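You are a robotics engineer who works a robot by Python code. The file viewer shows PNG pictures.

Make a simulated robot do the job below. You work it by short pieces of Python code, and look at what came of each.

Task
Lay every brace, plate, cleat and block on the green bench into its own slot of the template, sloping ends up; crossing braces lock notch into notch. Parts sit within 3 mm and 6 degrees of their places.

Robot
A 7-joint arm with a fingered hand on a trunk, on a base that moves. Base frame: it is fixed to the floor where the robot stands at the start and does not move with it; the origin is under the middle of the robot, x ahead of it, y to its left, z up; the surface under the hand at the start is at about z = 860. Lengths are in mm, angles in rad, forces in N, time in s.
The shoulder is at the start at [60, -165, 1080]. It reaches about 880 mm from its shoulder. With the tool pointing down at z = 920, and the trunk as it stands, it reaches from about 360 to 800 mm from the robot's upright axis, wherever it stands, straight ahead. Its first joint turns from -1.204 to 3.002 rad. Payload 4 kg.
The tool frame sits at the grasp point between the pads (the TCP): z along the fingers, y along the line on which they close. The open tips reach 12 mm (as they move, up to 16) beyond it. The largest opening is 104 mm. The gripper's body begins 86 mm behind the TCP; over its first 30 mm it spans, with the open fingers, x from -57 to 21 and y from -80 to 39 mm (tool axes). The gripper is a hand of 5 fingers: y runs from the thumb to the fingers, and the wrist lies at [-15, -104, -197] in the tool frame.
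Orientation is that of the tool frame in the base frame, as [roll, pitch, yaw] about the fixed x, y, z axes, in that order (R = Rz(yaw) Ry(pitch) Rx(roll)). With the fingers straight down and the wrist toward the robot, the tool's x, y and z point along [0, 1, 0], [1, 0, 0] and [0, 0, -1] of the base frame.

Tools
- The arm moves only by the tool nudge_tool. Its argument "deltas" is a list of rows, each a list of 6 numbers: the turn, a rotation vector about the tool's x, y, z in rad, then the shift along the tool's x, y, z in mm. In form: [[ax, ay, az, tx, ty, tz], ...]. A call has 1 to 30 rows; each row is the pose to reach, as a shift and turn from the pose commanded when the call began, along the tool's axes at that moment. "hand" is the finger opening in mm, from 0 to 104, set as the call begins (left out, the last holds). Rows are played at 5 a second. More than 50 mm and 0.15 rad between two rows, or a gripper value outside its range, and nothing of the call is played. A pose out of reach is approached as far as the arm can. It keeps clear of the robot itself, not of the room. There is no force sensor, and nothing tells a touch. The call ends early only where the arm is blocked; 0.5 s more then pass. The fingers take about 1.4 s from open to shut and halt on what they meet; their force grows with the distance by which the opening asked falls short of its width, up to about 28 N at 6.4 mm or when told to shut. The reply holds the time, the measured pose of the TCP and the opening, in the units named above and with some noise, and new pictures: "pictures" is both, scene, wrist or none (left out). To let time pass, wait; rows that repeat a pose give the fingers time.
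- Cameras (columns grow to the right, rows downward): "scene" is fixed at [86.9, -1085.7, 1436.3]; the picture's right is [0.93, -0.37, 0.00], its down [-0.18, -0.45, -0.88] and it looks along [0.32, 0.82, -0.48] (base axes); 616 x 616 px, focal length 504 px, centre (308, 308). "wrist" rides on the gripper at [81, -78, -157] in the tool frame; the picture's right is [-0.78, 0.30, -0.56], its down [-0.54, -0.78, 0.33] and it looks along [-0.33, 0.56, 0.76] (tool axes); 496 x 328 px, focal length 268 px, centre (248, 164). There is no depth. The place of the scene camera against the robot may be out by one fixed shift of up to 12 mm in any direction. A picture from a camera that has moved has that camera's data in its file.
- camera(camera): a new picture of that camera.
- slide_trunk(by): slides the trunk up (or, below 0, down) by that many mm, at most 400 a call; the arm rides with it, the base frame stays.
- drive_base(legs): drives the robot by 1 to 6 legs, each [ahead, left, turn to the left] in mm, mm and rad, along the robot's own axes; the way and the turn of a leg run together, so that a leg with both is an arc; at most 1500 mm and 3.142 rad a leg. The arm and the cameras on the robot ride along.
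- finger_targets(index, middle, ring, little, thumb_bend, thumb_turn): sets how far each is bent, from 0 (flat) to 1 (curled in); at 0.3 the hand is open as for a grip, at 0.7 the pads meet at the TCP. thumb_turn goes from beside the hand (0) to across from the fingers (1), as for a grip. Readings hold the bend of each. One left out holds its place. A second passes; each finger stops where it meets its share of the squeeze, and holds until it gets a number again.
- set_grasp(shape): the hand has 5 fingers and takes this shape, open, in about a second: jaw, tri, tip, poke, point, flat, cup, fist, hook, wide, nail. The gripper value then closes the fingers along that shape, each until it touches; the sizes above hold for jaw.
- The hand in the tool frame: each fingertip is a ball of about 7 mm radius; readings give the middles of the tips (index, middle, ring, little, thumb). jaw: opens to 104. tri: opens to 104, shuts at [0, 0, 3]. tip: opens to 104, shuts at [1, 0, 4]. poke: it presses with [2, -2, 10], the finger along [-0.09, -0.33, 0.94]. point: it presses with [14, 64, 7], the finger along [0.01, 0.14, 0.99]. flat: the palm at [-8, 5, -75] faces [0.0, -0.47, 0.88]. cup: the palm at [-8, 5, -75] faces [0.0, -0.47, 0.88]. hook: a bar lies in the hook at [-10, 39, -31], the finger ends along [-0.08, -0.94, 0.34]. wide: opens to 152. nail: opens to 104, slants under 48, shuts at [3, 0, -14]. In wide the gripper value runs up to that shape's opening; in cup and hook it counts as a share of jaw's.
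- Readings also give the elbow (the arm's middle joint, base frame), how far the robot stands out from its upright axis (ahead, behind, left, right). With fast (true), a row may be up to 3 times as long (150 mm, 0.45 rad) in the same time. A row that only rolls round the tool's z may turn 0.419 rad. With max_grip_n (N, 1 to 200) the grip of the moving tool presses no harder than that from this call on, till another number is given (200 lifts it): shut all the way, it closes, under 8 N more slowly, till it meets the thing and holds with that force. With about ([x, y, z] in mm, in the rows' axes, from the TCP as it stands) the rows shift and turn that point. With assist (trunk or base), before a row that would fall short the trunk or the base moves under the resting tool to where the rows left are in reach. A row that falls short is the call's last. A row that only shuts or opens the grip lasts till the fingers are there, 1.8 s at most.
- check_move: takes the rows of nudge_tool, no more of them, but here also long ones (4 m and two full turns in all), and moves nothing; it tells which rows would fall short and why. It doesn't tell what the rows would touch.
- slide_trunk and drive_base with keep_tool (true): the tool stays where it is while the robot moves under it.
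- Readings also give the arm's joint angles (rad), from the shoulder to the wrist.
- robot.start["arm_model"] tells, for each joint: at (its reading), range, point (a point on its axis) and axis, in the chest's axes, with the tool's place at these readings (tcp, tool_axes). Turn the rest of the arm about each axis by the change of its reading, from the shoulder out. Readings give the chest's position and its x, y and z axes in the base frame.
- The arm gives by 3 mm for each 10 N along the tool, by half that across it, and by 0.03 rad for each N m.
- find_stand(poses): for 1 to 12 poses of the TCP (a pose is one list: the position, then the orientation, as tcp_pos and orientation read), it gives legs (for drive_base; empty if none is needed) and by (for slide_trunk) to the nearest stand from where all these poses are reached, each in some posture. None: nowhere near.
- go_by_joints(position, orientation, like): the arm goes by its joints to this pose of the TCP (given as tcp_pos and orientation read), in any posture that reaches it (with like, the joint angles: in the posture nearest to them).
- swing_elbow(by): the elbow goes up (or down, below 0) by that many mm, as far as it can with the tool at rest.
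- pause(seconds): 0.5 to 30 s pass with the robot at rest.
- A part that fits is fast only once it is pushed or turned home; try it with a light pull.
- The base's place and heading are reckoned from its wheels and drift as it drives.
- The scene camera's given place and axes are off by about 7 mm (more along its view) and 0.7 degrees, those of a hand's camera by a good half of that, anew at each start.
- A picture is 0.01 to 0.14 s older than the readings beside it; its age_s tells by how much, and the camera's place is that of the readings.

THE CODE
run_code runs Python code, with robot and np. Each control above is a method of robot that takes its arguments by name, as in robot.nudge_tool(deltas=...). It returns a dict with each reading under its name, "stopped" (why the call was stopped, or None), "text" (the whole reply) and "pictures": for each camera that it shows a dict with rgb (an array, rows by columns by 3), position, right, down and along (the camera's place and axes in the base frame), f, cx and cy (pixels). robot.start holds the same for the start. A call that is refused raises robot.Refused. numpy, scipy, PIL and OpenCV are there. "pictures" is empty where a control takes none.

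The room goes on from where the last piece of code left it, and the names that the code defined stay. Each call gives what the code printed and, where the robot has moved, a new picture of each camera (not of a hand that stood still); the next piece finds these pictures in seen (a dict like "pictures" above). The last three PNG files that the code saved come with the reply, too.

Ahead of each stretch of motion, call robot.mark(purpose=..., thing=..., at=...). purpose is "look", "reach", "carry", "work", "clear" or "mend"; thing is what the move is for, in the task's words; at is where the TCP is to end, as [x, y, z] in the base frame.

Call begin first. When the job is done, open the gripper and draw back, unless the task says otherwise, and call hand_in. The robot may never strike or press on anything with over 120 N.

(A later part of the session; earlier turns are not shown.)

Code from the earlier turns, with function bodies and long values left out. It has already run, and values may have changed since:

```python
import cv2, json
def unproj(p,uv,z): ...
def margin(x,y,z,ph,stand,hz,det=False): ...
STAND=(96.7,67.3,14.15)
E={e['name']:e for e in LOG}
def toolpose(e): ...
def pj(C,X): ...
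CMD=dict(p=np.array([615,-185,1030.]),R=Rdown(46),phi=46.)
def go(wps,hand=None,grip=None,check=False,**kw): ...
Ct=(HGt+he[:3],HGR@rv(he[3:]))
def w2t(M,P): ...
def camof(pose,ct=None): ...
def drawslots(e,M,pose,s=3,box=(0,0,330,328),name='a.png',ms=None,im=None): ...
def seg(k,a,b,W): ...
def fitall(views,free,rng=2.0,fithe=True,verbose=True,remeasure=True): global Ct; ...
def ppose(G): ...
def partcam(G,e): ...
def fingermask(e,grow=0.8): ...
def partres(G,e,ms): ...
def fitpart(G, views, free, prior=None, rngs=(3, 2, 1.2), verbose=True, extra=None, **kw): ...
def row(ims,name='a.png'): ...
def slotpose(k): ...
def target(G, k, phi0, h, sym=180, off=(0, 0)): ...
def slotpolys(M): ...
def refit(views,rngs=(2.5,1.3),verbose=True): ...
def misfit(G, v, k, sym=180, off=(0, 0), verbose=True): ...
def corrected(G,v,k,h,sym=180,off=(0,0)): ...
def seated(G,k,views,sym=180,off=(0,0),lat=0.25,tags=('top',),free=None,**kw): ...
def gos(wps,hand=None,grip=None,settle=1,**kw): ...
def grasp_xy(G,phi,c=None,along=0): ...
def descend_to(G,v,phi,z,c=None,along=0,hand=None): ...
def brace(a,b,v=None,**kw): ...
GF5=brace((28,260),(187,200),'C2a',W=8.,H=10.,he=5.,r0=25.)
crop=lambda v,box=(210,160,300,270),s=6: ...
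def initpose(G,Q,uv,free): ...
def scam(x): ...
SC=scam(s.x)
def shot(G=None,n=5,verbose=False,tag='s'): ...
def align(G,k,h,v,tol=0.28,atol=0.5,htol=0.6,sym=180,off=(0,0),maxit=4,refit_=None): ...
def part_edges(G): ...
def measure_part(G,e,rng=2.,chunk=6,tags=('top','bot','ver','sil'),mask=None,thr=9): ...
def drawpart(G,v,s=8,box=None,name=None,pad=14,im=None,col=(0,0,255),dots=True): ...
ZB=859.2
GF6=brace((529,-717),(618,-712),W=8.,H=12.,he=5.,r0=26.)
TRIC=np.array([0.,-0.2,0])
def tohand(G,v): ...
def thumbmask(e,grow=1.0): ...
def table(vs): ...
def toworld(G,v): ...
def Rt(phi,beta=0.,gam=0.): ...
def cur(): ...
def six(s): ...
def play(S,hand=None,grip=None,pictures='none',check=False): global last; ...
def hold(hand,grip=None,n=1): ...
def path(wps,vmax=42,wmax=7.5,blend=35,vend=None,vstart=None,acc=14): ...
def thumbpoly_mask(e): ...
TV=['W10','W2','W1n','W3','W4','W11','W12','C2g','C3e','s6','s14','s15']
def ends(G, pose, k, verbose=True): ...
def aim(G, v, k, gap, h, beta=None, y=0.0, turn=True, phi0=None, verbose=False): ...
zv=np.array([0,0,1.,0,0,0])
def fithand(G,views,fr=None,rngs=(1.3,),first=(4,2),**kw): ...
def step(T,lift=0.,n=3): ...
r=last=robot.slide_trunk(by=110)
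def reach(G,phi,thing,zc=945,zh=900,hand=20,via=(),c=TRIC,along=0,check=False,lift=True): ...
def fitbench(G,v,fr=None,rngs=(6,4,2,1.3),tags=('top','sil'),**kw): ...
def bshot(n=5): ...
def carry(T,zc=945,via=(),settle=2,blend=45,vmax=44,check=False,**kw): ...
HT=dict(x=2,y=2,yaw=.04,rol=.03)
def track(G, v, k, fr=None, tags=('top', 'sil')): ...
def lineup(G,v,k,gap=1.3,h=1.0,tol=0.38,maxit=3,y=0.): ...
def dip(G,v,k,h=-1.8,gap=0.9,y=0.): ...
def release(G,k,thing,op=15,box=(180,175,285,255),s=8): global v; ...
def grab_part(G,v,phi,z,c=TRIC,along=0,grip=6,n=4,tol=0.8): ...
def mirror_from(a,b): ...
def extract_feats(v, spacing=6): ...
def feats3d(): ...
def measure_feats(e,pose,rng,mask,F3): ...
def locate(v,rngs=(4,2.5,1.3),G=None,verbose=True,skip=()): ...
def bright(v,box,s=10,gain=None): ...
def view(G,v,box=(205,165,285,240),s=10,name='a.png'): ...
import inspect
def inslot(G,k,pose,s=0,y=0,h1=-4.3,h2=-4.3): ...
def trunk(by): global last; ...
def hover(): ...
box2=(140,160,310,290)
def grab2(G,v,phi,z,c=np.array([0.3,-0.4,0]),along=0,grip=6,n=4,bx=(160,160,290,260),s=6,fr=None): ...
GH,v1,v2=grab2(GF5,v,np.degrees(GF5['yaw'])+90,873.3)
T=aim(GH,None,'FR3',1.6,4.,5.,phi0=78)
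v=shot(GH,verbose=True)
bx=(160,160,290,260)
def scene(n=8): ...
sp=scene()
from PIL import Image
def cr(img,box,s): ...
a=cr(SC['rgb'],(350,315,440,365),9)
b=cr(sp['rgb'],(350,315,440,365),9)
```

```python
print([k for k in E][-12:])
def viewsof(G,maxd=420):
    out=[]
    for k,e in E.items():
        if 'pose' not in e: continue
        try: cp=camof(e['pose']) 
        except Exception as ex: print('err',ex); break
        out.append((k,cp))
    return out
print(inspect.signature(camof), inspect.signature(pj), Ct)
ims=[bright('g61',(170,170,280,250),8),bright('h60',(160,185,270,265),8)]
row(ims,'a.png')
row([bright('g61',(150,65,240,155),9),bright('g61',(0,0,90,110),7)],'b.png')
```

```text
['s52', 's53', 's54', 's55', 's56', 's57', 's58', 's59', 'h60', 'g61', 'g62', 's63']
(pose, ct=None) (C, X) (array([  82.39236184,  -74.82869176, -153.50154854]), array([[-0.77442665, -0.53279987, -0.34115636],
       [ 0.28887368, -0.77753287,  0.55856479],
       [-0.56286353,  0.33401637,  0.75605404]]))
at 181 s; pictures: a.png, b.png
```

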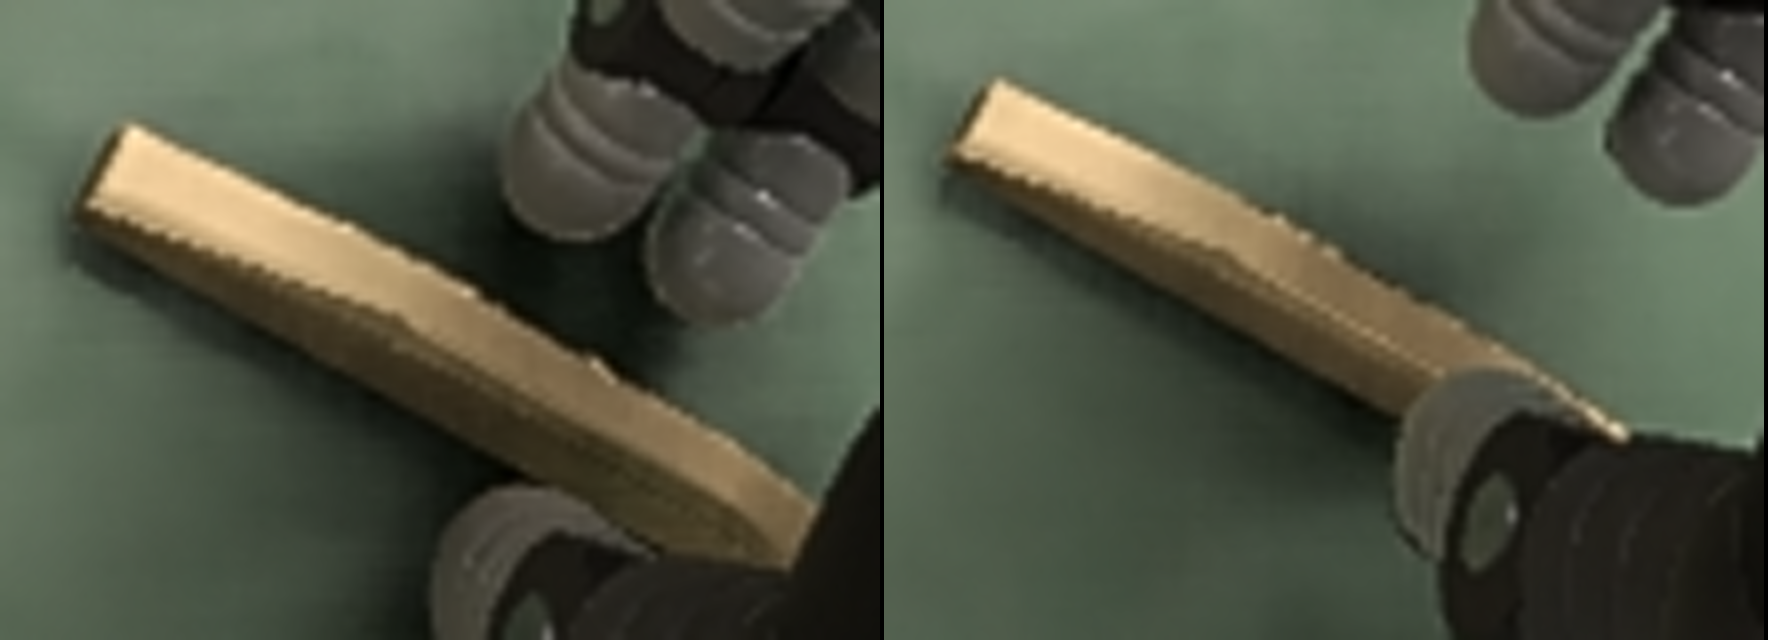

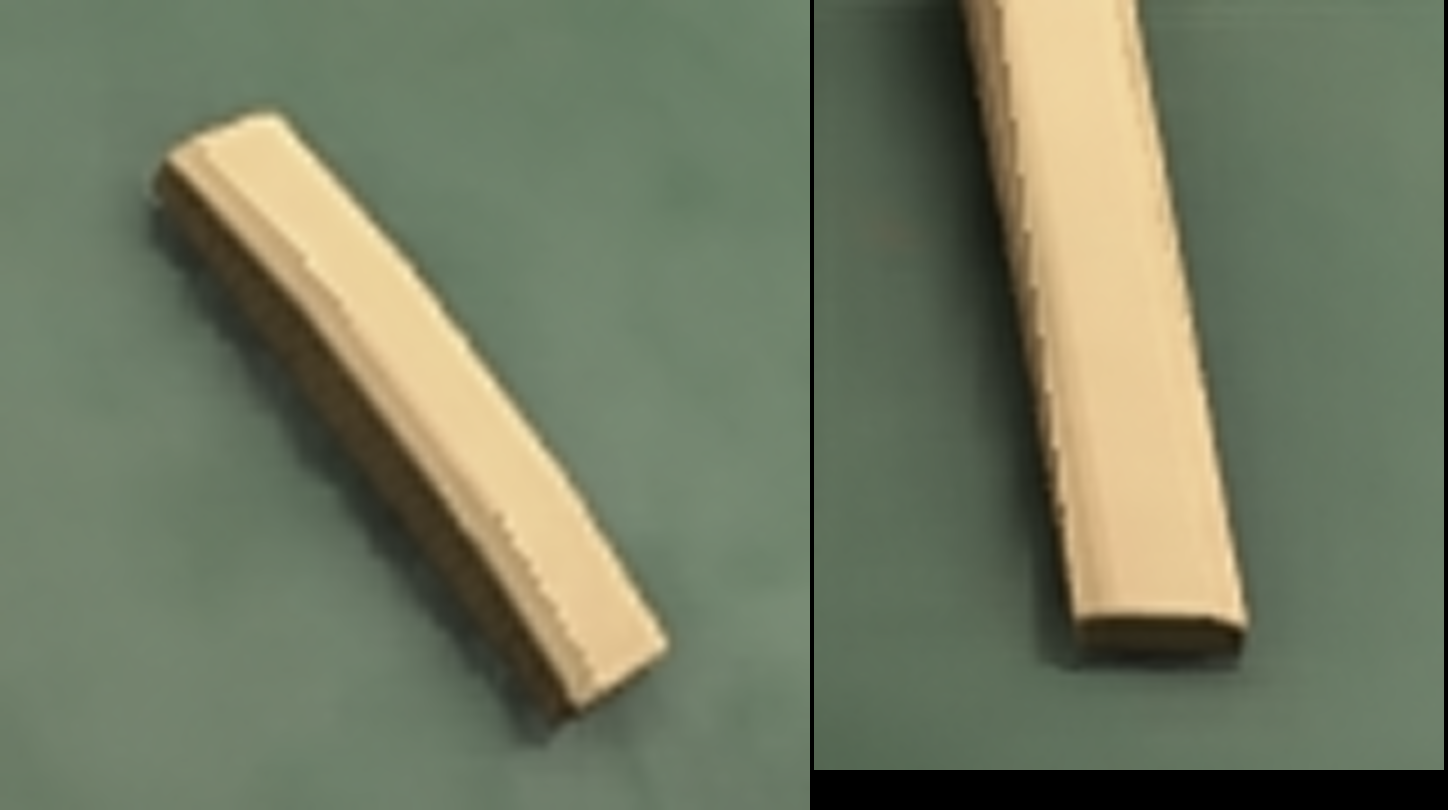

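```python
import copy
for w in ('h60','g61','g62','h46','g47','g48'):
    if w not in E: print(w,'none'); continue
    E['tmp']=dict(E[w]); 
    try:
        locate('tmp',verbose=True); print('   ',w,'reading',np.round(E[w]['pose'][0],1),'vision',np.round(E['tmp']['pose'][0],1),'cmd',np.round(E[w]['cmd'][0],1))
    except Exception as ex: print(w,'ERR',ex)
del E['tmp']
print(TV)
for w in [k for k in E if k[0]=='s'][-30:]:
    e=E[w]; print(w,np.round(e['pose'][0]-toolpose(e)[0],1),end='; ')
```

```text
tmp n 61 0 med 0.15 out 11 vs readings [ 0.3 -1.3 -0.6] [-0.3 -2.  -0.3] sd [0.39 0.65 0.38] | vs cmd [-0.74 -0.41  0.97]
    h60 reading [ 618.  -332.1  903.6] vision [ 618.3 -333.5  903. ] cmd [ 619.1 -333.1  902. ]
tmp n 29 0 med 0.14 out 7 vs readings [ 0.3 -0.5 -0.5] [ 0.1 -0.1  0.1] sd [0.44 0.75 0.4 ] | vs cmd [0.09 2.29 0.55]
    g61 reading [ 619.1 -329.7  873.2] vision [ 619.4 -330.2  872.8] cmd [ 619.3 -332.5  872.2]
tmp n 29 0 med 0.15 out 7 vs readings [ 0.3 -0.4 -0.4] [-0.  -0.1  0.1] sd [0.44 0.75 0.4 ] | vs cmd [0.06 2.32 0.54]
    g62 reading [ 619.1 -329.8  873.2] vision [ 619.4 -330.2  872.7] cmd [ 619.3 -332.5  872.2]
tmp n 30 30 med 0.05 out 1 vs readings [1.6 0.2 0.6] [-0.1  0.3  1.5] sd [0.47 0.35 0.31] | vs cmd [1.63 0.37 0.19]
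    h46 reading [ 210.1 -149.6  899.6] vision [ 211.6 -149.4  900.2] cmd [ 210.  -149.8  900. ]
tmp n 42 8 med 0.17 out 11 vs readings [ 1.1 -0.1 -0.9] [ 0.9  0.1 -1.1] sd [0.51 0.47 0.3 ] | vs cmd [ 1.49  0.57 -0.47]
    g47 reading [ 211.1 -149.7  873.4] vision [ 212.2 -149.8  872.5] cmd [ 210.7 -150.3  873. ]
tmp n 42 8 med 0.15 out 14 vs readings [ 1.1  0.1 -0.9] [ 0.5 -0.2 -1.1] sd [0.51 0.46 0.3 ] | vs cmd [ 1.74  0.38 -0.17]
    g48 reading [ 211.3 -150.   873.7] vision [ 212.4 -149.9  872.8] cmd [ 210.7 -150.3  873. ]
['W10', 'W2', 'W1n', 'W3', 'W4', 'W11', 'W12', 'C2g', 'C3e', 's6', 's14', 's15', 's24', 's36', 's40']
s18 [ 0.5 -0.4 -1.1]; s19 [ 0.1 -0.4 -0.1]; s20 [ 0.1 -0.4 -0.6]; s21 [ 0.1 -0.5 -0.1]; s22 [-0.1 -0.4 -0.3]; s23 [-0.1 -0.4 -0.3]; s24 [ 0.9 -0.4 -0.3]; s32 [-0.3  0.5 -0.6]; s33 [-0.2  0.  -0.2]; s34 [-0.3 -0.6 -0.3]; s35 [-0.3 -0.6 -0.3]; s36 [-0.2 -0.3 -0.1]; s40 [-0.4 -1.   0.3]; s41 [ 0.3 -0.3 -0. ]; s42 [-1.   0.1 -0.2]; s43 [-0.5 -0.  -0. ]; s44 [-0.5 -0.  -0.1]; s45 [-0.3 -0.6 -0.5]; s49 [-0.4 -0.7  0.2]; s50 [ 0.2 -1.1  0.3]; s51 [-0.2 -0.6 -0.1]; s52 [-0.5 -0.5 -0. ]; s53 [ 0.2 -0.7  1.1]; s54 [ 0.1 -0.3  0. ]; s55 [ 0.1 -0.3  0.1]; s56 [-0.7 -0.9  0.6]; s57 [-0.7 -0.9  0.8]; s58 [-0.5  0.3 -0.8]; s59 [ 0.3 -0.   0.4]; s63 [ 0.8 -0.   0.1];
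at 181 s; pictures: none, as the robot has not moved
```

```python
def xprof(G,w,s0,s1,rng=(-8,16)):
    e=E[w]; C=camof(e['pose']); p,R=ppose(G); g=e['img'] if 'img' in e else None
    return e.keys()
print(E['g61'].keys(), E['g61']['pic'].keys())
G=dict(GF5); fitbench(G,'g61',rngs=(2,1.3))
# list the shots that show this brace, with the view direction in the brace's frame
p,R=ppose(G)
for k,e in E.items():
    if 'pose' not in e: continue
    C=camof(e['pose']); d=R.T@(p+[0,0,8]-C[0]); uv=pj(C,p+[0,0,8]); dep=(p-C[0])@C[1][:,2]
    if dep>0 and 5<uv[0]<490 and 5<uv[1]<323 and np.linalg.norm(d)<500: print(k,np.round(uv),'dist %.0f'%np.linalg.norm(d),'side angle %.0f'%np.degrees(np.arctan2(d[1],-d[2])),'along %.0f'%np.degrees(np.arctan2(d[0],-d[2])))
for nm,G2 in (('F6',GF6),):
  p,R=ppose(G2)
  for k,e in E.items():
    if 'pose' not in e: continue
    C=camof(e['pose']); d=R.T@(p+[0,0,8]-C[0]); uv=pj(C,p+[0,0,8]); dep=(p-C[0])@C[1][:,2]
    if dep>0 and 5<uv[0]<490 and 5<uv[1]<323 and np.linalg.norm(d)<500: print(nm,k,np.round(uv),'dist %.0f'%np.linalg.norm(d),'side angle %.0f'%np.degrees(np.arctan2(d[1],-d[2])),'along %.0f'%np.degrees(np.arctan2(d[0],-d[2])))
```

```text
dict_keys(['name', 'pic', 'p', 'R', 'r', 'ct', 'cR', 'cmd', 'pose', 'g']) dict_keys(['position', 'right', 'down', 'along', 'f', 'cx', 'cy', 'age_s', 'rgb', 'raw'])
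n 24 med 0.12 out 1 | x 617.99(0.13) y -331.68(0.07) yaw 20.29(0.13)deg
C2a [122. 221.] dist 176 side angle 5 along 13
C2b [133. 219.] dist 145 side angle 5 along 15
C2c [133. 219.] dist 145 side angle 5 along 15
h25 [404. 204.] dist 458 side angle -54 along 60
g26 [429. 210.] dist 446 side angle -58 along 64
g27 [430. 207.] dist 448 side angle -58 along 64
g28 [427. 208.] dist 447 side angle -58 along 64
g29 [428. 208.] dist 447 side angle -58 along 64
g30 [427. 208.] dist 447 side angle -58 along 64
g31 [423. 209.] dist 450 side angle -57 along 63
h37 [414. 218.] dist 465 side angle -63 along 51
g38 [433. 212.] dist 455 side angle -66 along 55
g39 [433. 212.] dist 455 side angle -66 along 55
h60 [221. 225.] dist 220 side angle 22 along 23
g61 [239. 220.] dist 193 side angle 25 along 27
g62 [239. 220.] dist 193 side angle 25 along 27
F6 C3a [327.  94.] dist 369 side angle -48 along 57
F6 C3b [348.  79.] dist 354 side angle -53 along 62
F6 C3c [348.  79.] dist 353 side angle -53 along 62
F6 C3d [318.  95.] dist 373 side angle -45 along 56
at 181 s; pictures: none, as the robot has not moved
```

```python
from scipy.ndimage import map_coordinates as mc
def rectify(G,w,xr,yr,z=0,s=14):
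    C=camof(E[w]['pose']); p,R=ppose(G); xs=np.arange(xr[0],xr[1],1/s); ys=np.arange(yr[1],yr[0],-1/s); X,Y=np.meshgrid(xs,ys)
    P=p+np.stack([X,Y,np.full_like(X,z)],-1)@R.T; uv=pj(C,P.reshape(-1,3)).reshape(X.shape+(2,))-0.5
    im=np.stack([mc(E[w]['pic']['rgb'][...,c].astype(float),[uv[...,1],uv[...,0]],order=3,mode='nearest') for c in range(3)],-1)
    im=np.clip(im*235/np.percentile(im,99.5),0,255).astype(np.uint8).copy()
    for y in range(int(np.ceil(yr[0]/2))*2,int(yr[1]),2):
        r=int((yr[1]-y)*s); cv2.line(im,(0,r),(12,r),(255,0,0),1); cv2.putText(im,str(y),(14,r+4),0,0.4,(255,0,0),1)
    return im
G2=dict(G); fitbench(G2,'C2b',rngs=(3,2,1.3))
Image.fromarray(np.vstack([rectify(G2,'C2b',(-52,52),(-10,10),s=15),rectify(G,'g61',(-52,52),(-8,14),s=15)])).save('a.png')
```

```text
n 47 med 0.04 out 0 | x 617.99(0.03) y -333.34(0.02) yaw 20.87(0.04)deg
at 181 s; pictures: a.png
```

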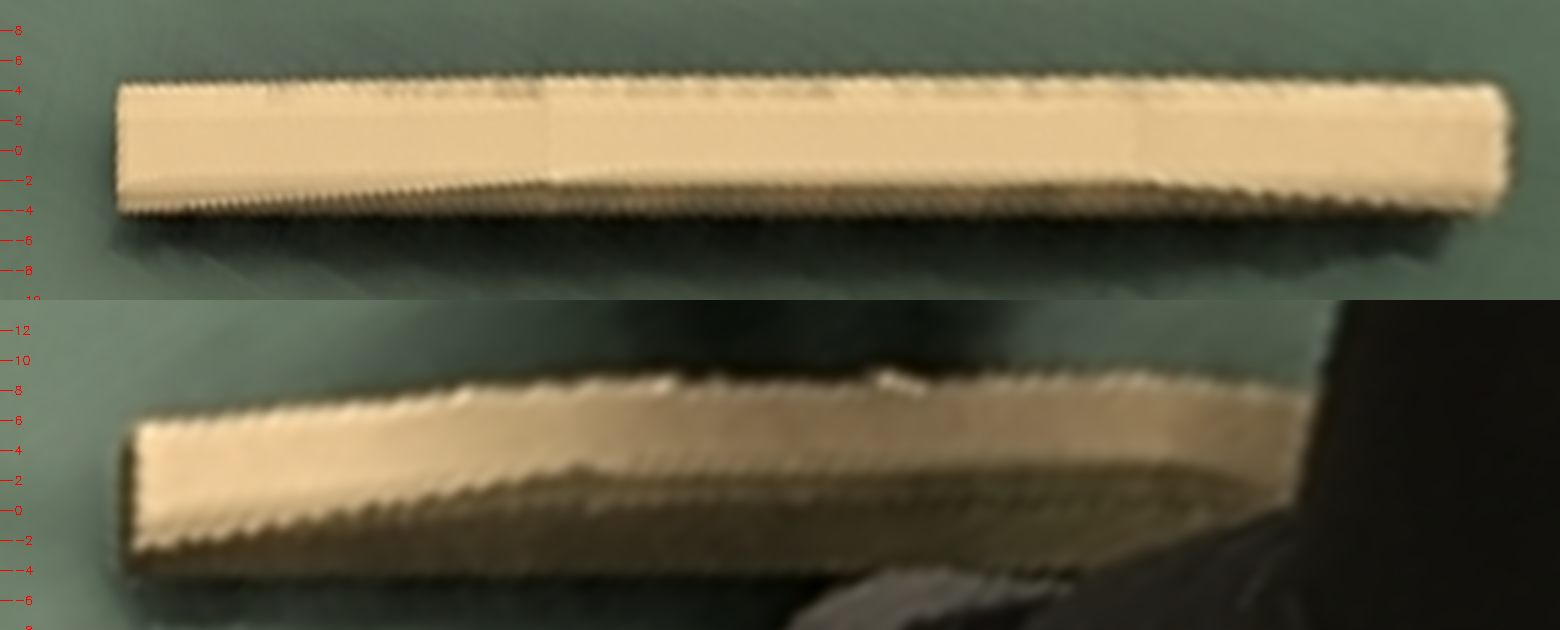

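```python
TV.append('s63'); 
a0,b0=unproj(SC,(399.4,351.1),ZB+5),unproj(SC,(424.4,336.4),ZB+5); a1,b1=unproj(SC,(396.7,345.2),ZB+5),unproj(SC,(415.6,328.3),ZB+5)
d=np.array([618.0,-332.5,0])-(a0+b0)/2; print(a0,b0,a1,b1,d, np.degrees(np.arctan2(*(b0-a0)[1::-1])),np.linalg.norm(b1-a1))
GF5n=brace(a1+d,b1+d,W=8.0,H=12.29,he=4.9,r0=27.0); GF5n['L']=87.9; print(GF5n, np.degrees(GF5n['yaw']))
phi=np.degrees(GF5n['yaw'])+90
print(margin(GF5n['x'],GF5n['y'],872,phi,STAND,1288),margin(GF5n['x'],GF5n['y'],872,phi-180,STAND,1288))
reach(GF5n,phi,'finger brace',zc=935,check=True)
```

```text
[ 579.0827754  -349.57877417  864.2       ] [ 658.87069913 -319.72401904  864.2       ] [ 585.25109229 -328.08083378  864.2       ] [ 659.4302281  -283.57029704  864.2       ] [  -0.97673727    2.15139661 -864.2       ] 20.51466116776268 86.50856645348276
{'x': np.float64(621.3639229286869), 'y': np.float64(-303.67416880072597), 'z': 859.2, 'yaw': 0.5404497846810647, 'L': 87.9, 'W': 8.0, 'H': 12.29, 'he': 4.9, 'r0': 27.0} 30.9654917009791
0.4466192129849993 0.5292854445806416
every row is in reach
fingertips at the last pose, as now bent (base frame): [[612.0, -305.0, 897.0], [626.0, -296.0, 897.0], [645.0, -296.0, 961.0], [655.0, -291.0, 967.0], [623.0, -309.0, 898.0]]
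at 183 s; pictures: scene, wrist
```

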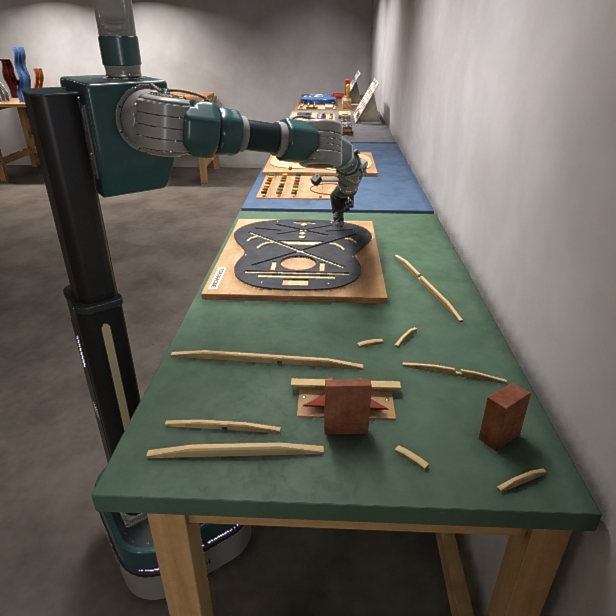

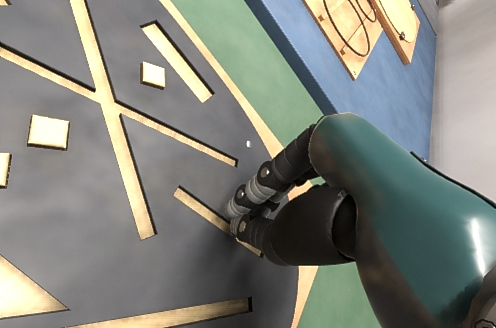

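```python
def reach(G,phi,thing,zc=945,zh=900,hand=20,via=(),c=TRIC,along=0,check=False,lift=True,purpose='reach'):
    gx,gy=grasp_xy(G,phi,c,along); p=CMD['p']
    wp=([(p[0],p[1],zc,CMD['phi'])] if lift else [])+list(via)+[(gx,gy,zc,phi),(gx,gy,zh,phi)]
    if check: return go(wp,check=True,blend=45,vmax=48,acc=16)
    robot.mark(purpose=purpose,thing=thing,at=[float(gx),float(gy),float(zh-28)])
    r=gos(wp,hand=hand,blend=45,vmax=48,acc=16,vstart=8)
    return hover()
v=reach(GF5n,phi+2,'finger brace',zc=935,zh=896,hand=18,purpose='mend'); fitbench(GF5n,v)
row([bright(v,box2,5),drawpart(GF5n,v,5,box2,None)],'a.png')
def visz(w):
    E['tmp']=dict(E[w]); locate('tmp',verbose=True); p=E['tmp']['pose'][0]; del E['tmp']; print(w,'reading',np.round(E[w]['pose'][0],1),'vision',np.round(p,1),'cmd',np.round(E[w]['cmd'][0],1)); return p
visz(v)
```

```text
t 187.4 tcp [ 622.2 -302.4  894.8] phi 122.92 z-ax [-0.001  0.002 -1.   ] open 19.6 stopped None
  q [1.257, 1.183, -1.778, 0.908, 2.297, -1.536, -2.347] elbow [402.1, -335.3, 1238.4] chest [98.2, 67.0, 1286.0]
offset [ 0.8  2.1 -0.6]
n 18 med 0.10 out 1 | x 621.92(0.13) y -304.89(0.11) yaw 29.92(0.20)deg
tmp n 105 5 med 0.15 out 18 vs readings [-0.  -0.   0.8] [-0.2 -0.8  0. ] sd [0.34 0.51 0.3 ] | vs cmd [0.74 2.08 0.23]
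h64 reading [ 622.  -301.4  895.4] vision [ 622.  -301.4  896.2] cmd [ 621.3 -303.5  896. ]
at 187 s; pictures: scene, wrist, a.png
```

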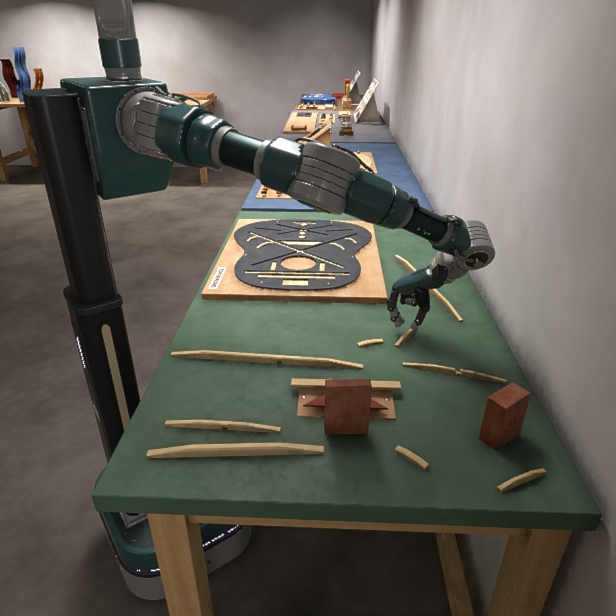

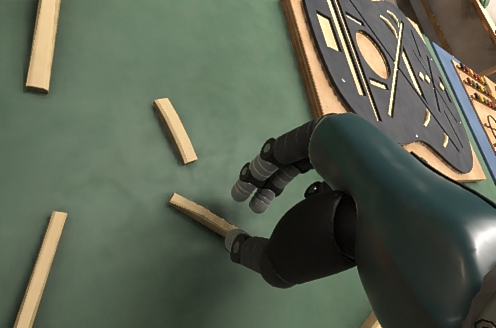

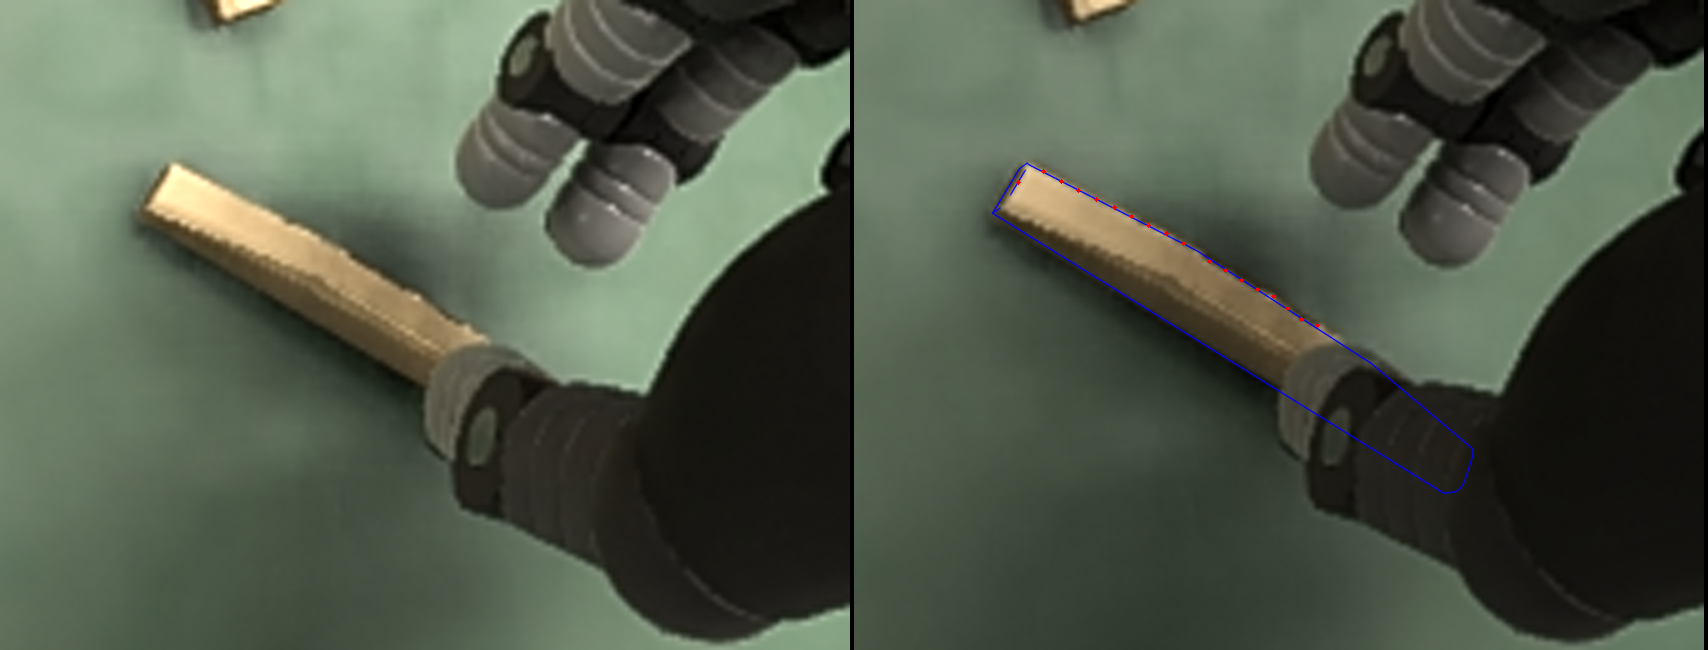

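```python
phi=np.degrees(GF5n['yaw'])+90+2
robot.mark(purpose='mend',thing='finger brace',at=[float(GF5n['x']),float(GF5n['y']),872.])
descend_to(GF5n,v,phi,871.0,c=np.array([0.3,-0.6,0])); v1=bshot(); visz(v1); print(last['fingertips'])
G1={a:b for a,b in GF5n.items() if a!='_ms'}; fitbench(G1,v1,rngs=(3,2,1.3)); Gt=tohand(G1,v1); print({k:np.round(Gt[k],3) for k in('x','y','z','yaw')})
row([bright(v1,bx,6),drawpart(G1,v1,6,bx,None)],'a.png')
```

```text
t 188.4 tcp [ 620.9 -304.6  870.8] phi 122.00 z-ax [-0.002  0.001 -1.   ] open 19.4 stopped None
  q [1.187, 1.147, -1.765, 0.838, 2.325, -1.51, -2.388] elbow [404.8, -328.6, 1224.4] chest [98.0, 67.1, 1286.1]
tmp n 78 3 med 0.15 out 16 vs readings [ 0.3 -0.8  0.2] [-0.3 -1.2  0.1] sd [0.37 0.65 0.32] | vs cmd [-0.65  1.31  0.61]
g65 reading [ 620.2 -304.2  871.4] vision [ 620.4 -305.   871.6] cmd [ 621.1 -306.3  871. ]
[[9.8, 16.1, 4.1], [-10.3, 16.4, 4.4], [-24.8, -6.8, -56.0], [-36.3, -7.7, -62.0], [0.0, -16.4, 2.7]]
n 22 med 0.11 out 0 | x 621.79(0.12) y -303.59(0.09) yaw 30.50(0.15)deg
{'x': np.float64(-1.749), 'y': np.float64(-0.356), 'z': np.float64(12.181), 'yaw': np.float64(3.116)}
at 188 s; pictures: scene, wrist, a.png
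```

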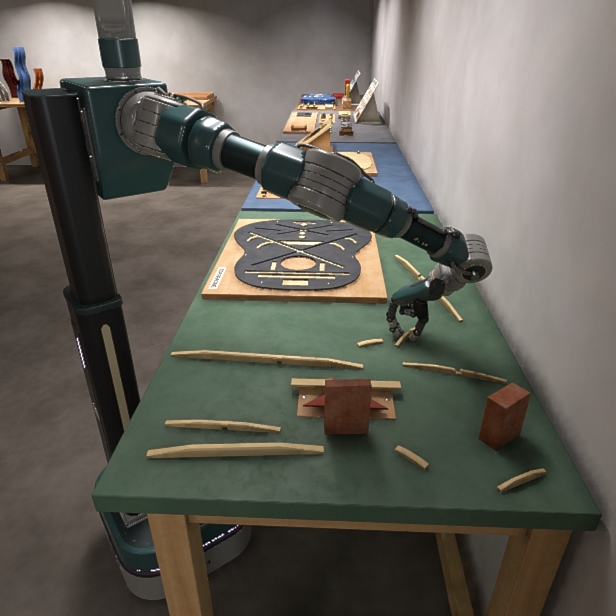

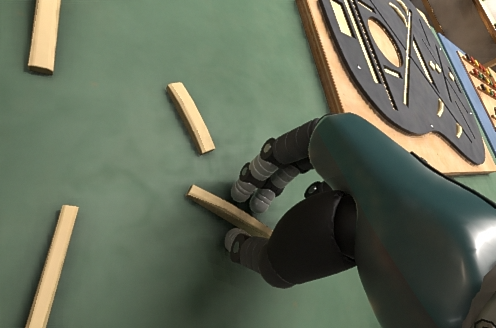

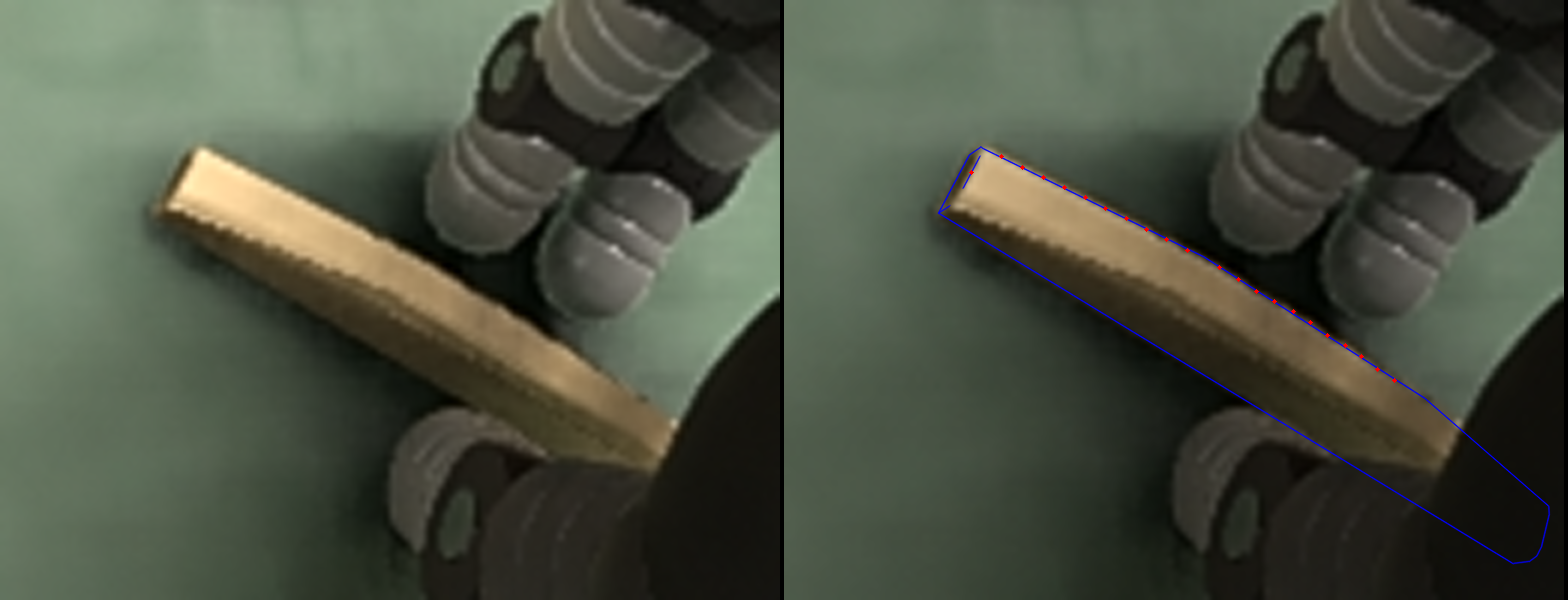

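```python
hold(0,6,n=5); v2=bshot(); pz=visz(v2)
GH=tohand(G1,v2); GH['z']=(pz[2]+E[v2]['pose'][0][2]+E[v1]['pose'][0][2])/3-ZB; fithand(GH,[v2],HT); print({k:np.round(GH[k],3) for k in('x','y','z','yaw','pit','rol')})
row([bright(v2,bx,6),drawpart(GH,v2,6,bx,None)],'a.png')
```

```text
t 190.6 open 2.7 tips [[8.9, 8.1, 3.5], [-9.1, 6.7, 4.1], [-0.2, -11.0, 3.1]]
tmp n 79 3 med 0.24 out 19 vs readings [ 0.4 -0.2  0.1] [-1.1 -0.6  0. ] sd [0.37 0.64 0.32] | vs cmd [-0.82  1.69  0.84]
g66 reading [ 619.8 -304.4  871.8] vision [ 620.3 -304.6  871.8] cmd [ 621.1 -306.3  871. ]
n 28 med 0.06 out 0 | x -2.34(0.13) y -1.23(0.21) yaw 176.71(0.24)deg rol 0.04(1.12)deg
{'x': np.float64(-2.338), 'y': np.float64(-1.227), 'z': np.float64(12.463), 'yaw': np.float64(3.084), 'pit': np.float64(-0.002), 'rol': np.float64(0.001)}
at 191 s; pictures: scene, wrist, a.png
```

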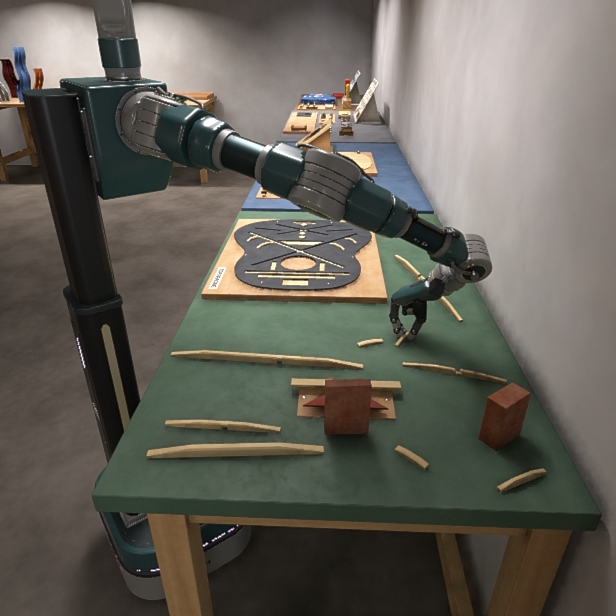

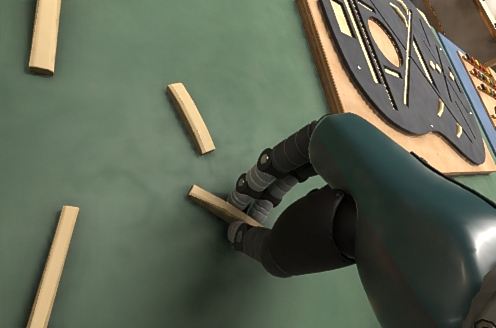

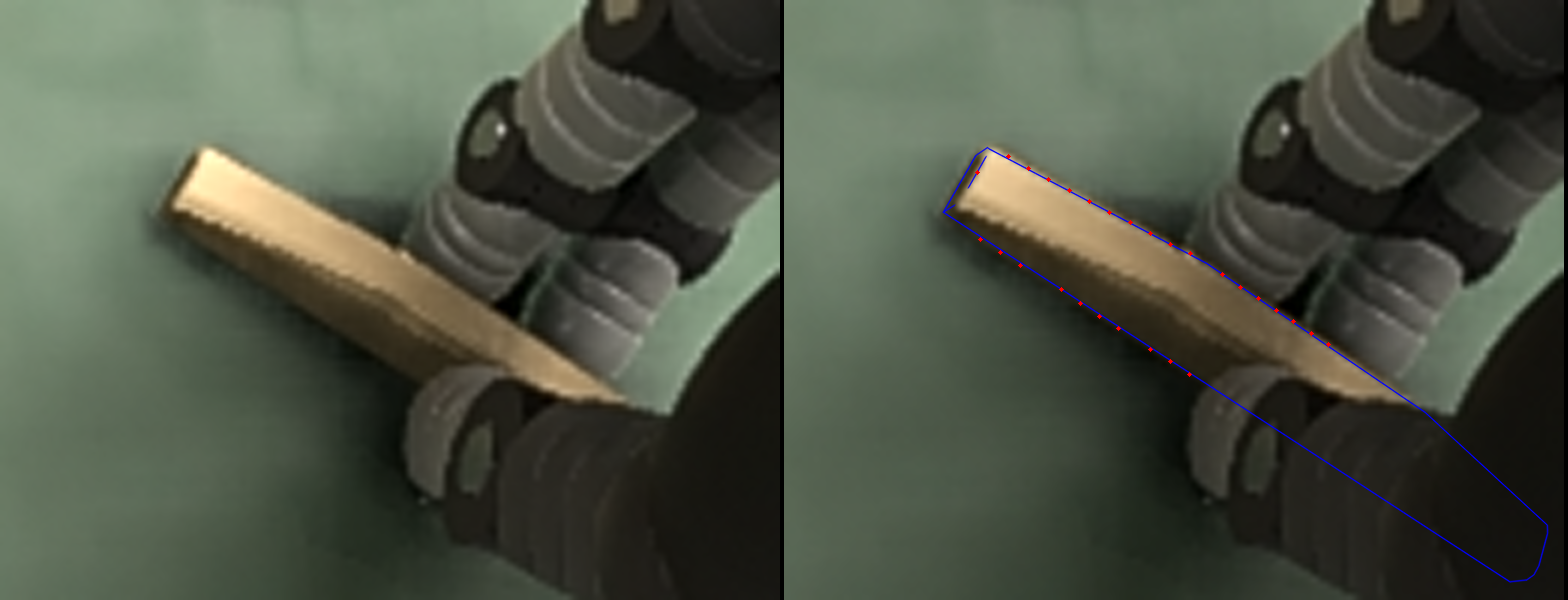

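```python
robot.mark(purpose='carry',thing='finger brace',at=[739.,297.,906.])
T=cur(); play([T+4*zv,T+9*zv,T+12*zv,T+12*zv]); v3=bshot(); print(last['fingertips'],last['opening'])
G3=dict(GH); fithand(G3,[v3],HT); 
row([bright(v2,bx,6),bright(v3,bx,6)],'a.png')
```

```text
[[8.9, 8.1, 3.5], [-9.1, 6.7, 4.1], [-25.8, -4.1, -64.9], [-36.6, -5.2, -71.0], [-0.2, -11.0, 3.1]] 2.6
n 29 med 0.09 out 0 | x -2.24(0.13) y -1.65(0.16) yaw 177.26(0.24)deg rol -1.14(0.85)deg
at 192 s; pictures: scene, wrist, a.png
```

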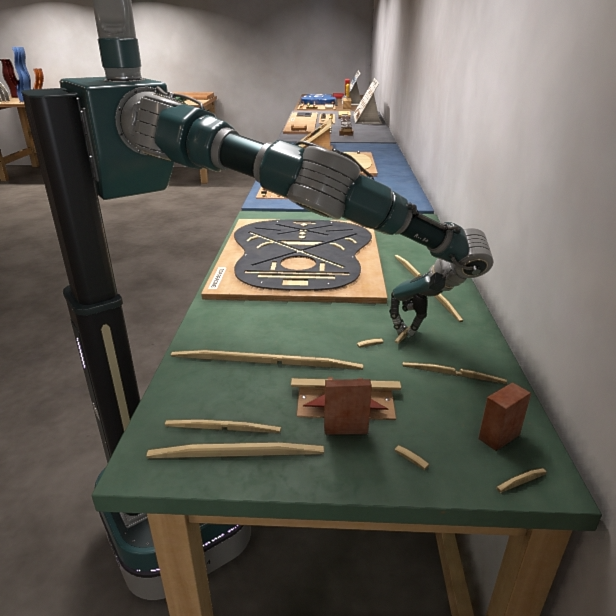

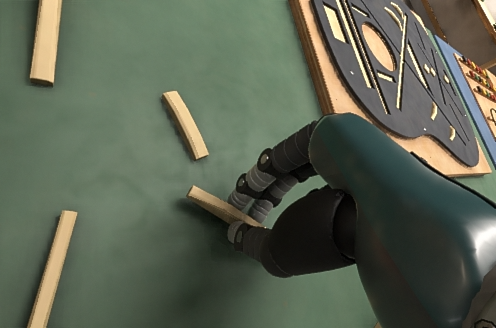

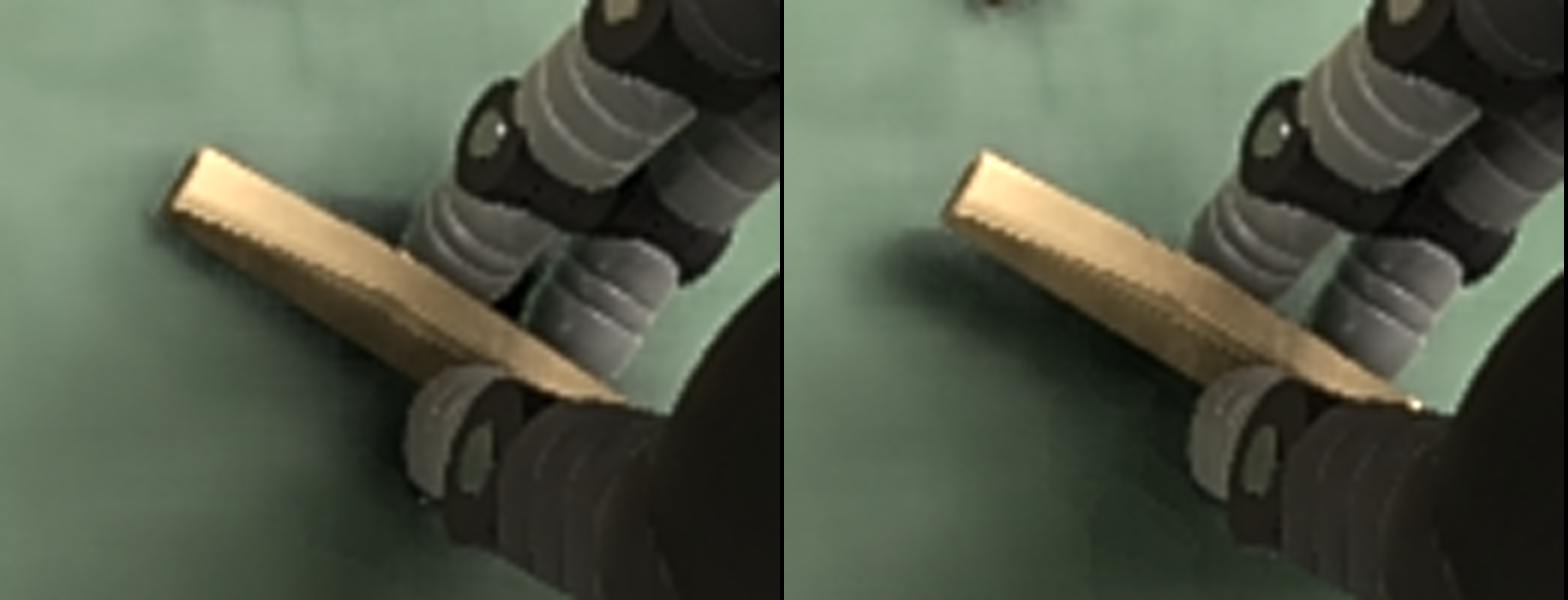

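```python
GH=G3; T=aim(GH,None,'FR3',1.6,3.,6.,phi0=78); T[:3]-=[0.3,1.2,0.8]; print(T)
carry(T,zc=935); v=shot(GH,verbose=True); fithand(GH,[v],HT); o=ends(GH,E[v]['pose'],'FR3'); view(GH,v,bx,6); print(last['fingertips'])
```

```text
[735.01165773 297.68284871 904.8230176   80.5179436    6.           0.        ]
t 195.8 tcp [732.9 299.  905.8] phi 80.57 z-ax [ 0.102 -0.016 -0.995] open 2.6 stopped None
  q [1.424, 0.194, -1.939, 0.934, 2.016, -0.555, -0.674] elbow [528.2, -37.0, 1228.7] chest [99.9, 72.2, 1287.3]
s68 n 178 0 med 0.05 out 0 vs readings [-0.2 -0.9  0.2] [ 1.1  0.7 -0.8] sd [0.03 0.02 0.06] | vs cmd [-1.92  1.91  2.07]
n 28 med 0.16 out 1 | x -2.45(0.14) y -2.07(0.27) yaw 178.09(0.31)deg rol -1.34(1.33)deg
FR3 lead gap -0.52 y -0.79 h 4.36 | tail gap 1.41 y 0.47 h 13.51 | turn 0.83 roll 0.9
[[9.8, 7.3, 4.0], [-9.1, 6.7, 4.1], [-25.8, -4.1, -64.9], [-37.5, -5.5, -71.1], [-0.2, -11.0, 3.1]]
at 196 s; pictures: scene, wrist, a.png
```

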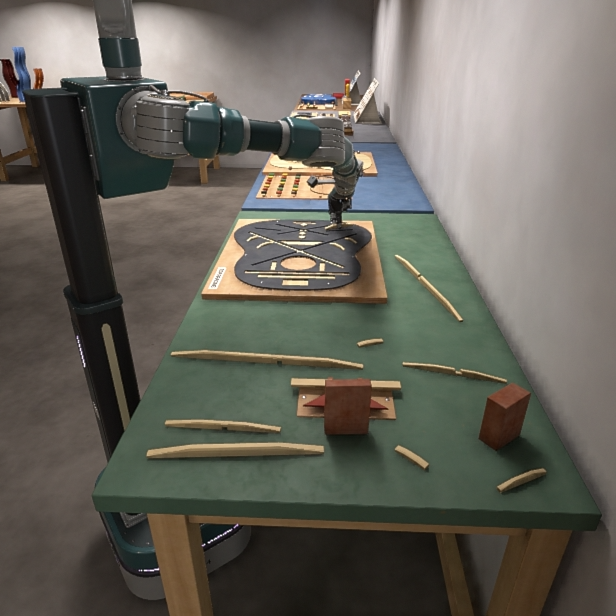

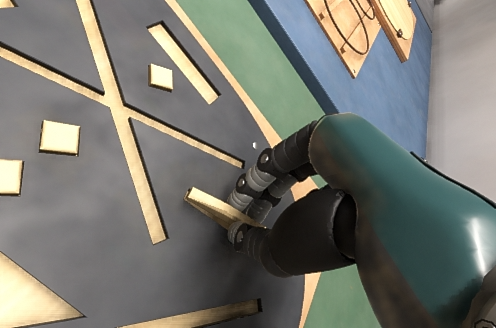

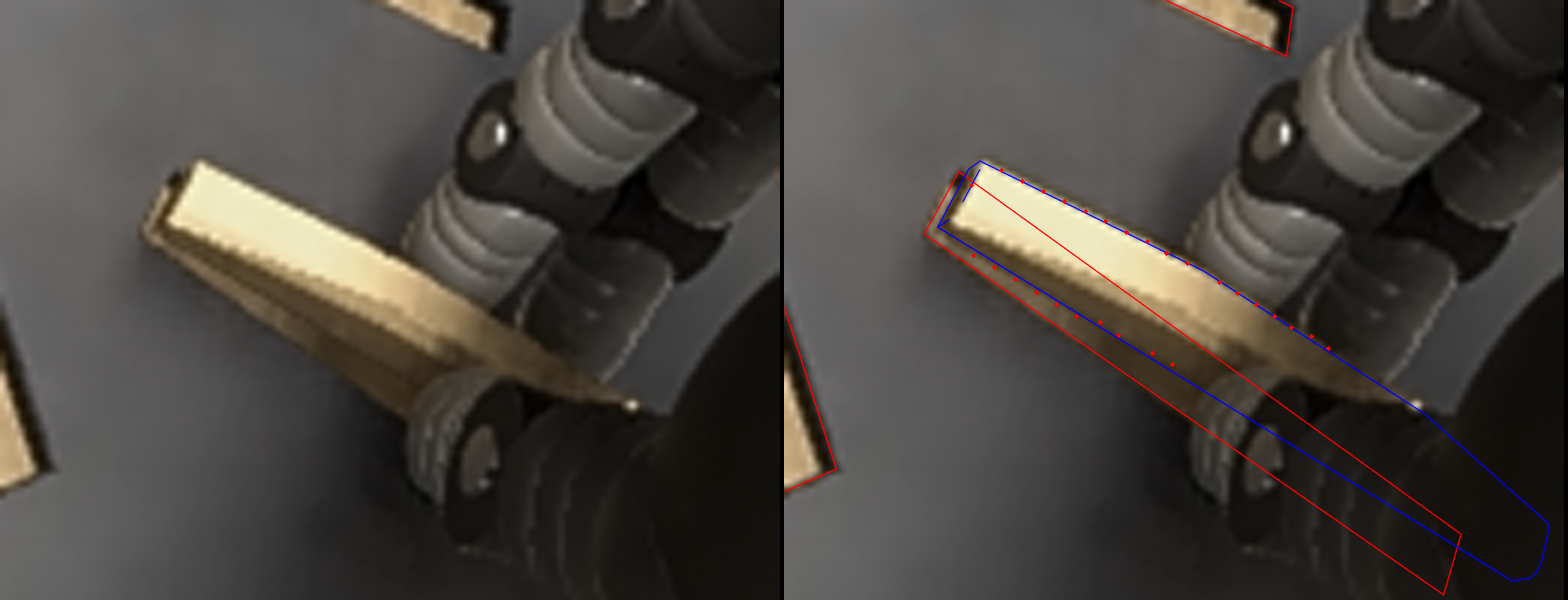

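```python
v,ok=lineup(GH,v,'FR3',gap=1.8,h=1.0); print(ok); view(GH,v,bx,6); print({k:np.round(GH[k],3) for k in('x','y','z','yaw','pit','rol')})
```

```text
t 196.9 tcp [735.5 298.3 904. ] phi 79.72 z-ax [ 0.099 -0.016 -0.995] open 2.6 stopped None
  q [1.414, 0.188, -1.936, 0.915, 2.016, -0.555, -0.675] elbow [526.0, -38.8, 1225.8] chest [99.9, 72.2, 1287.3]
FR3 lead gap 2.44 y -0.21 h 0.55 | tail gap -1.59 y -0.04 h 9.48 | turn 0.11 roll 1.0
True
{'x': np.float64(-2.461), 'y': np.float64(-1.991), 'z': np.float64(12.463), 'yaw': np.float64(3.109), 'pit': np.float64(-0.002), 'rol': np.float64(-0.023)}
at 197 s; pictures: scene, wrist, a.png
```

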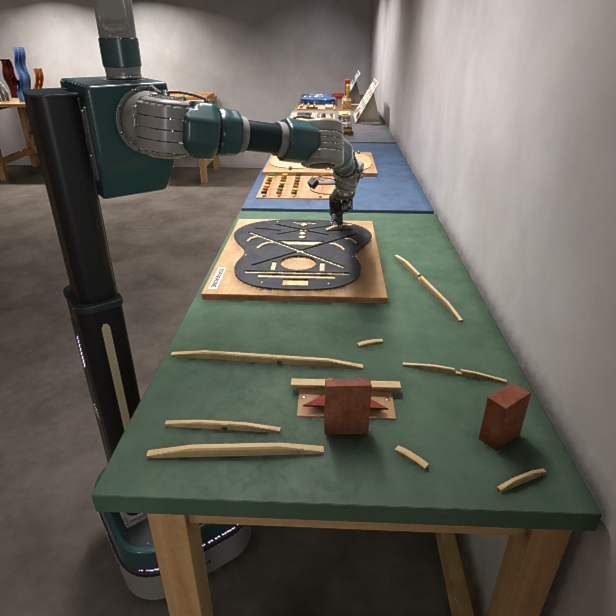

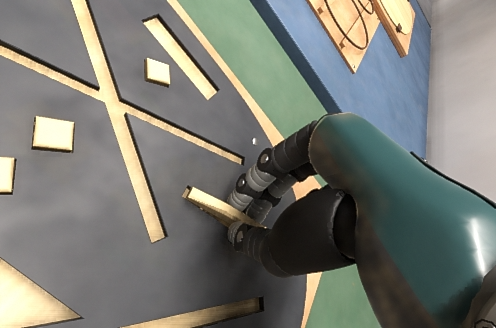

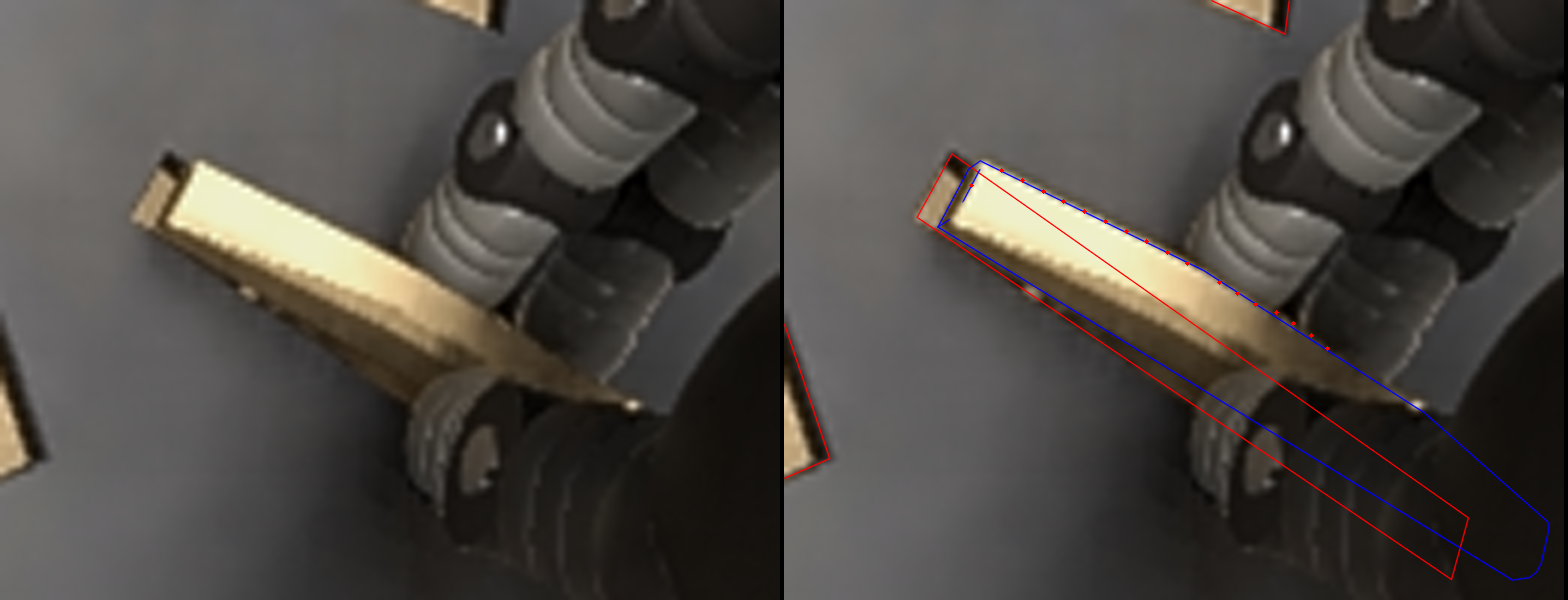

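```python
v,o=dip(GH,v,'FR3',h=-2.5,gap=1.2); view(GH,v,bx,6); print({k:np.round(GH[k],3) for k in('x','y','z','yaw','pit','rol')})
```

```text
s69 t 196.9 off[-1.31  1.56  1.52  3.77  3.80  1.13] [1.414, 0.188, -1.936, 0.915, 2.016, -0.555, -0.675]
  s70 t 197.8 off[-1.13  1.42  1.56  3.87  4.18  1.32] dcmd[-1.17  0.47 -3.05  0.00] dact[-0.99  0.34 -3.01  0.19] [1.408, 0.188, -1.934, 0.913, 2.012, -0.552, -0.675]
FR3 lead gap 1.27 y 0.94 h -2.45 | tail gap -0.41 y -0.97 h 6.43 | turn -1.25 roll 1.0
open 2.7
{'x': np.float64(-2.328), 'y': np.float64(-1.997), 'z': np.float64(12.463), 'yaw': np.float64(3.085), 'pit': np.float64(-0.002), 'rol': np.float64(-0.023)}
at 198 s; pictures: scene, wrist, a.png
```

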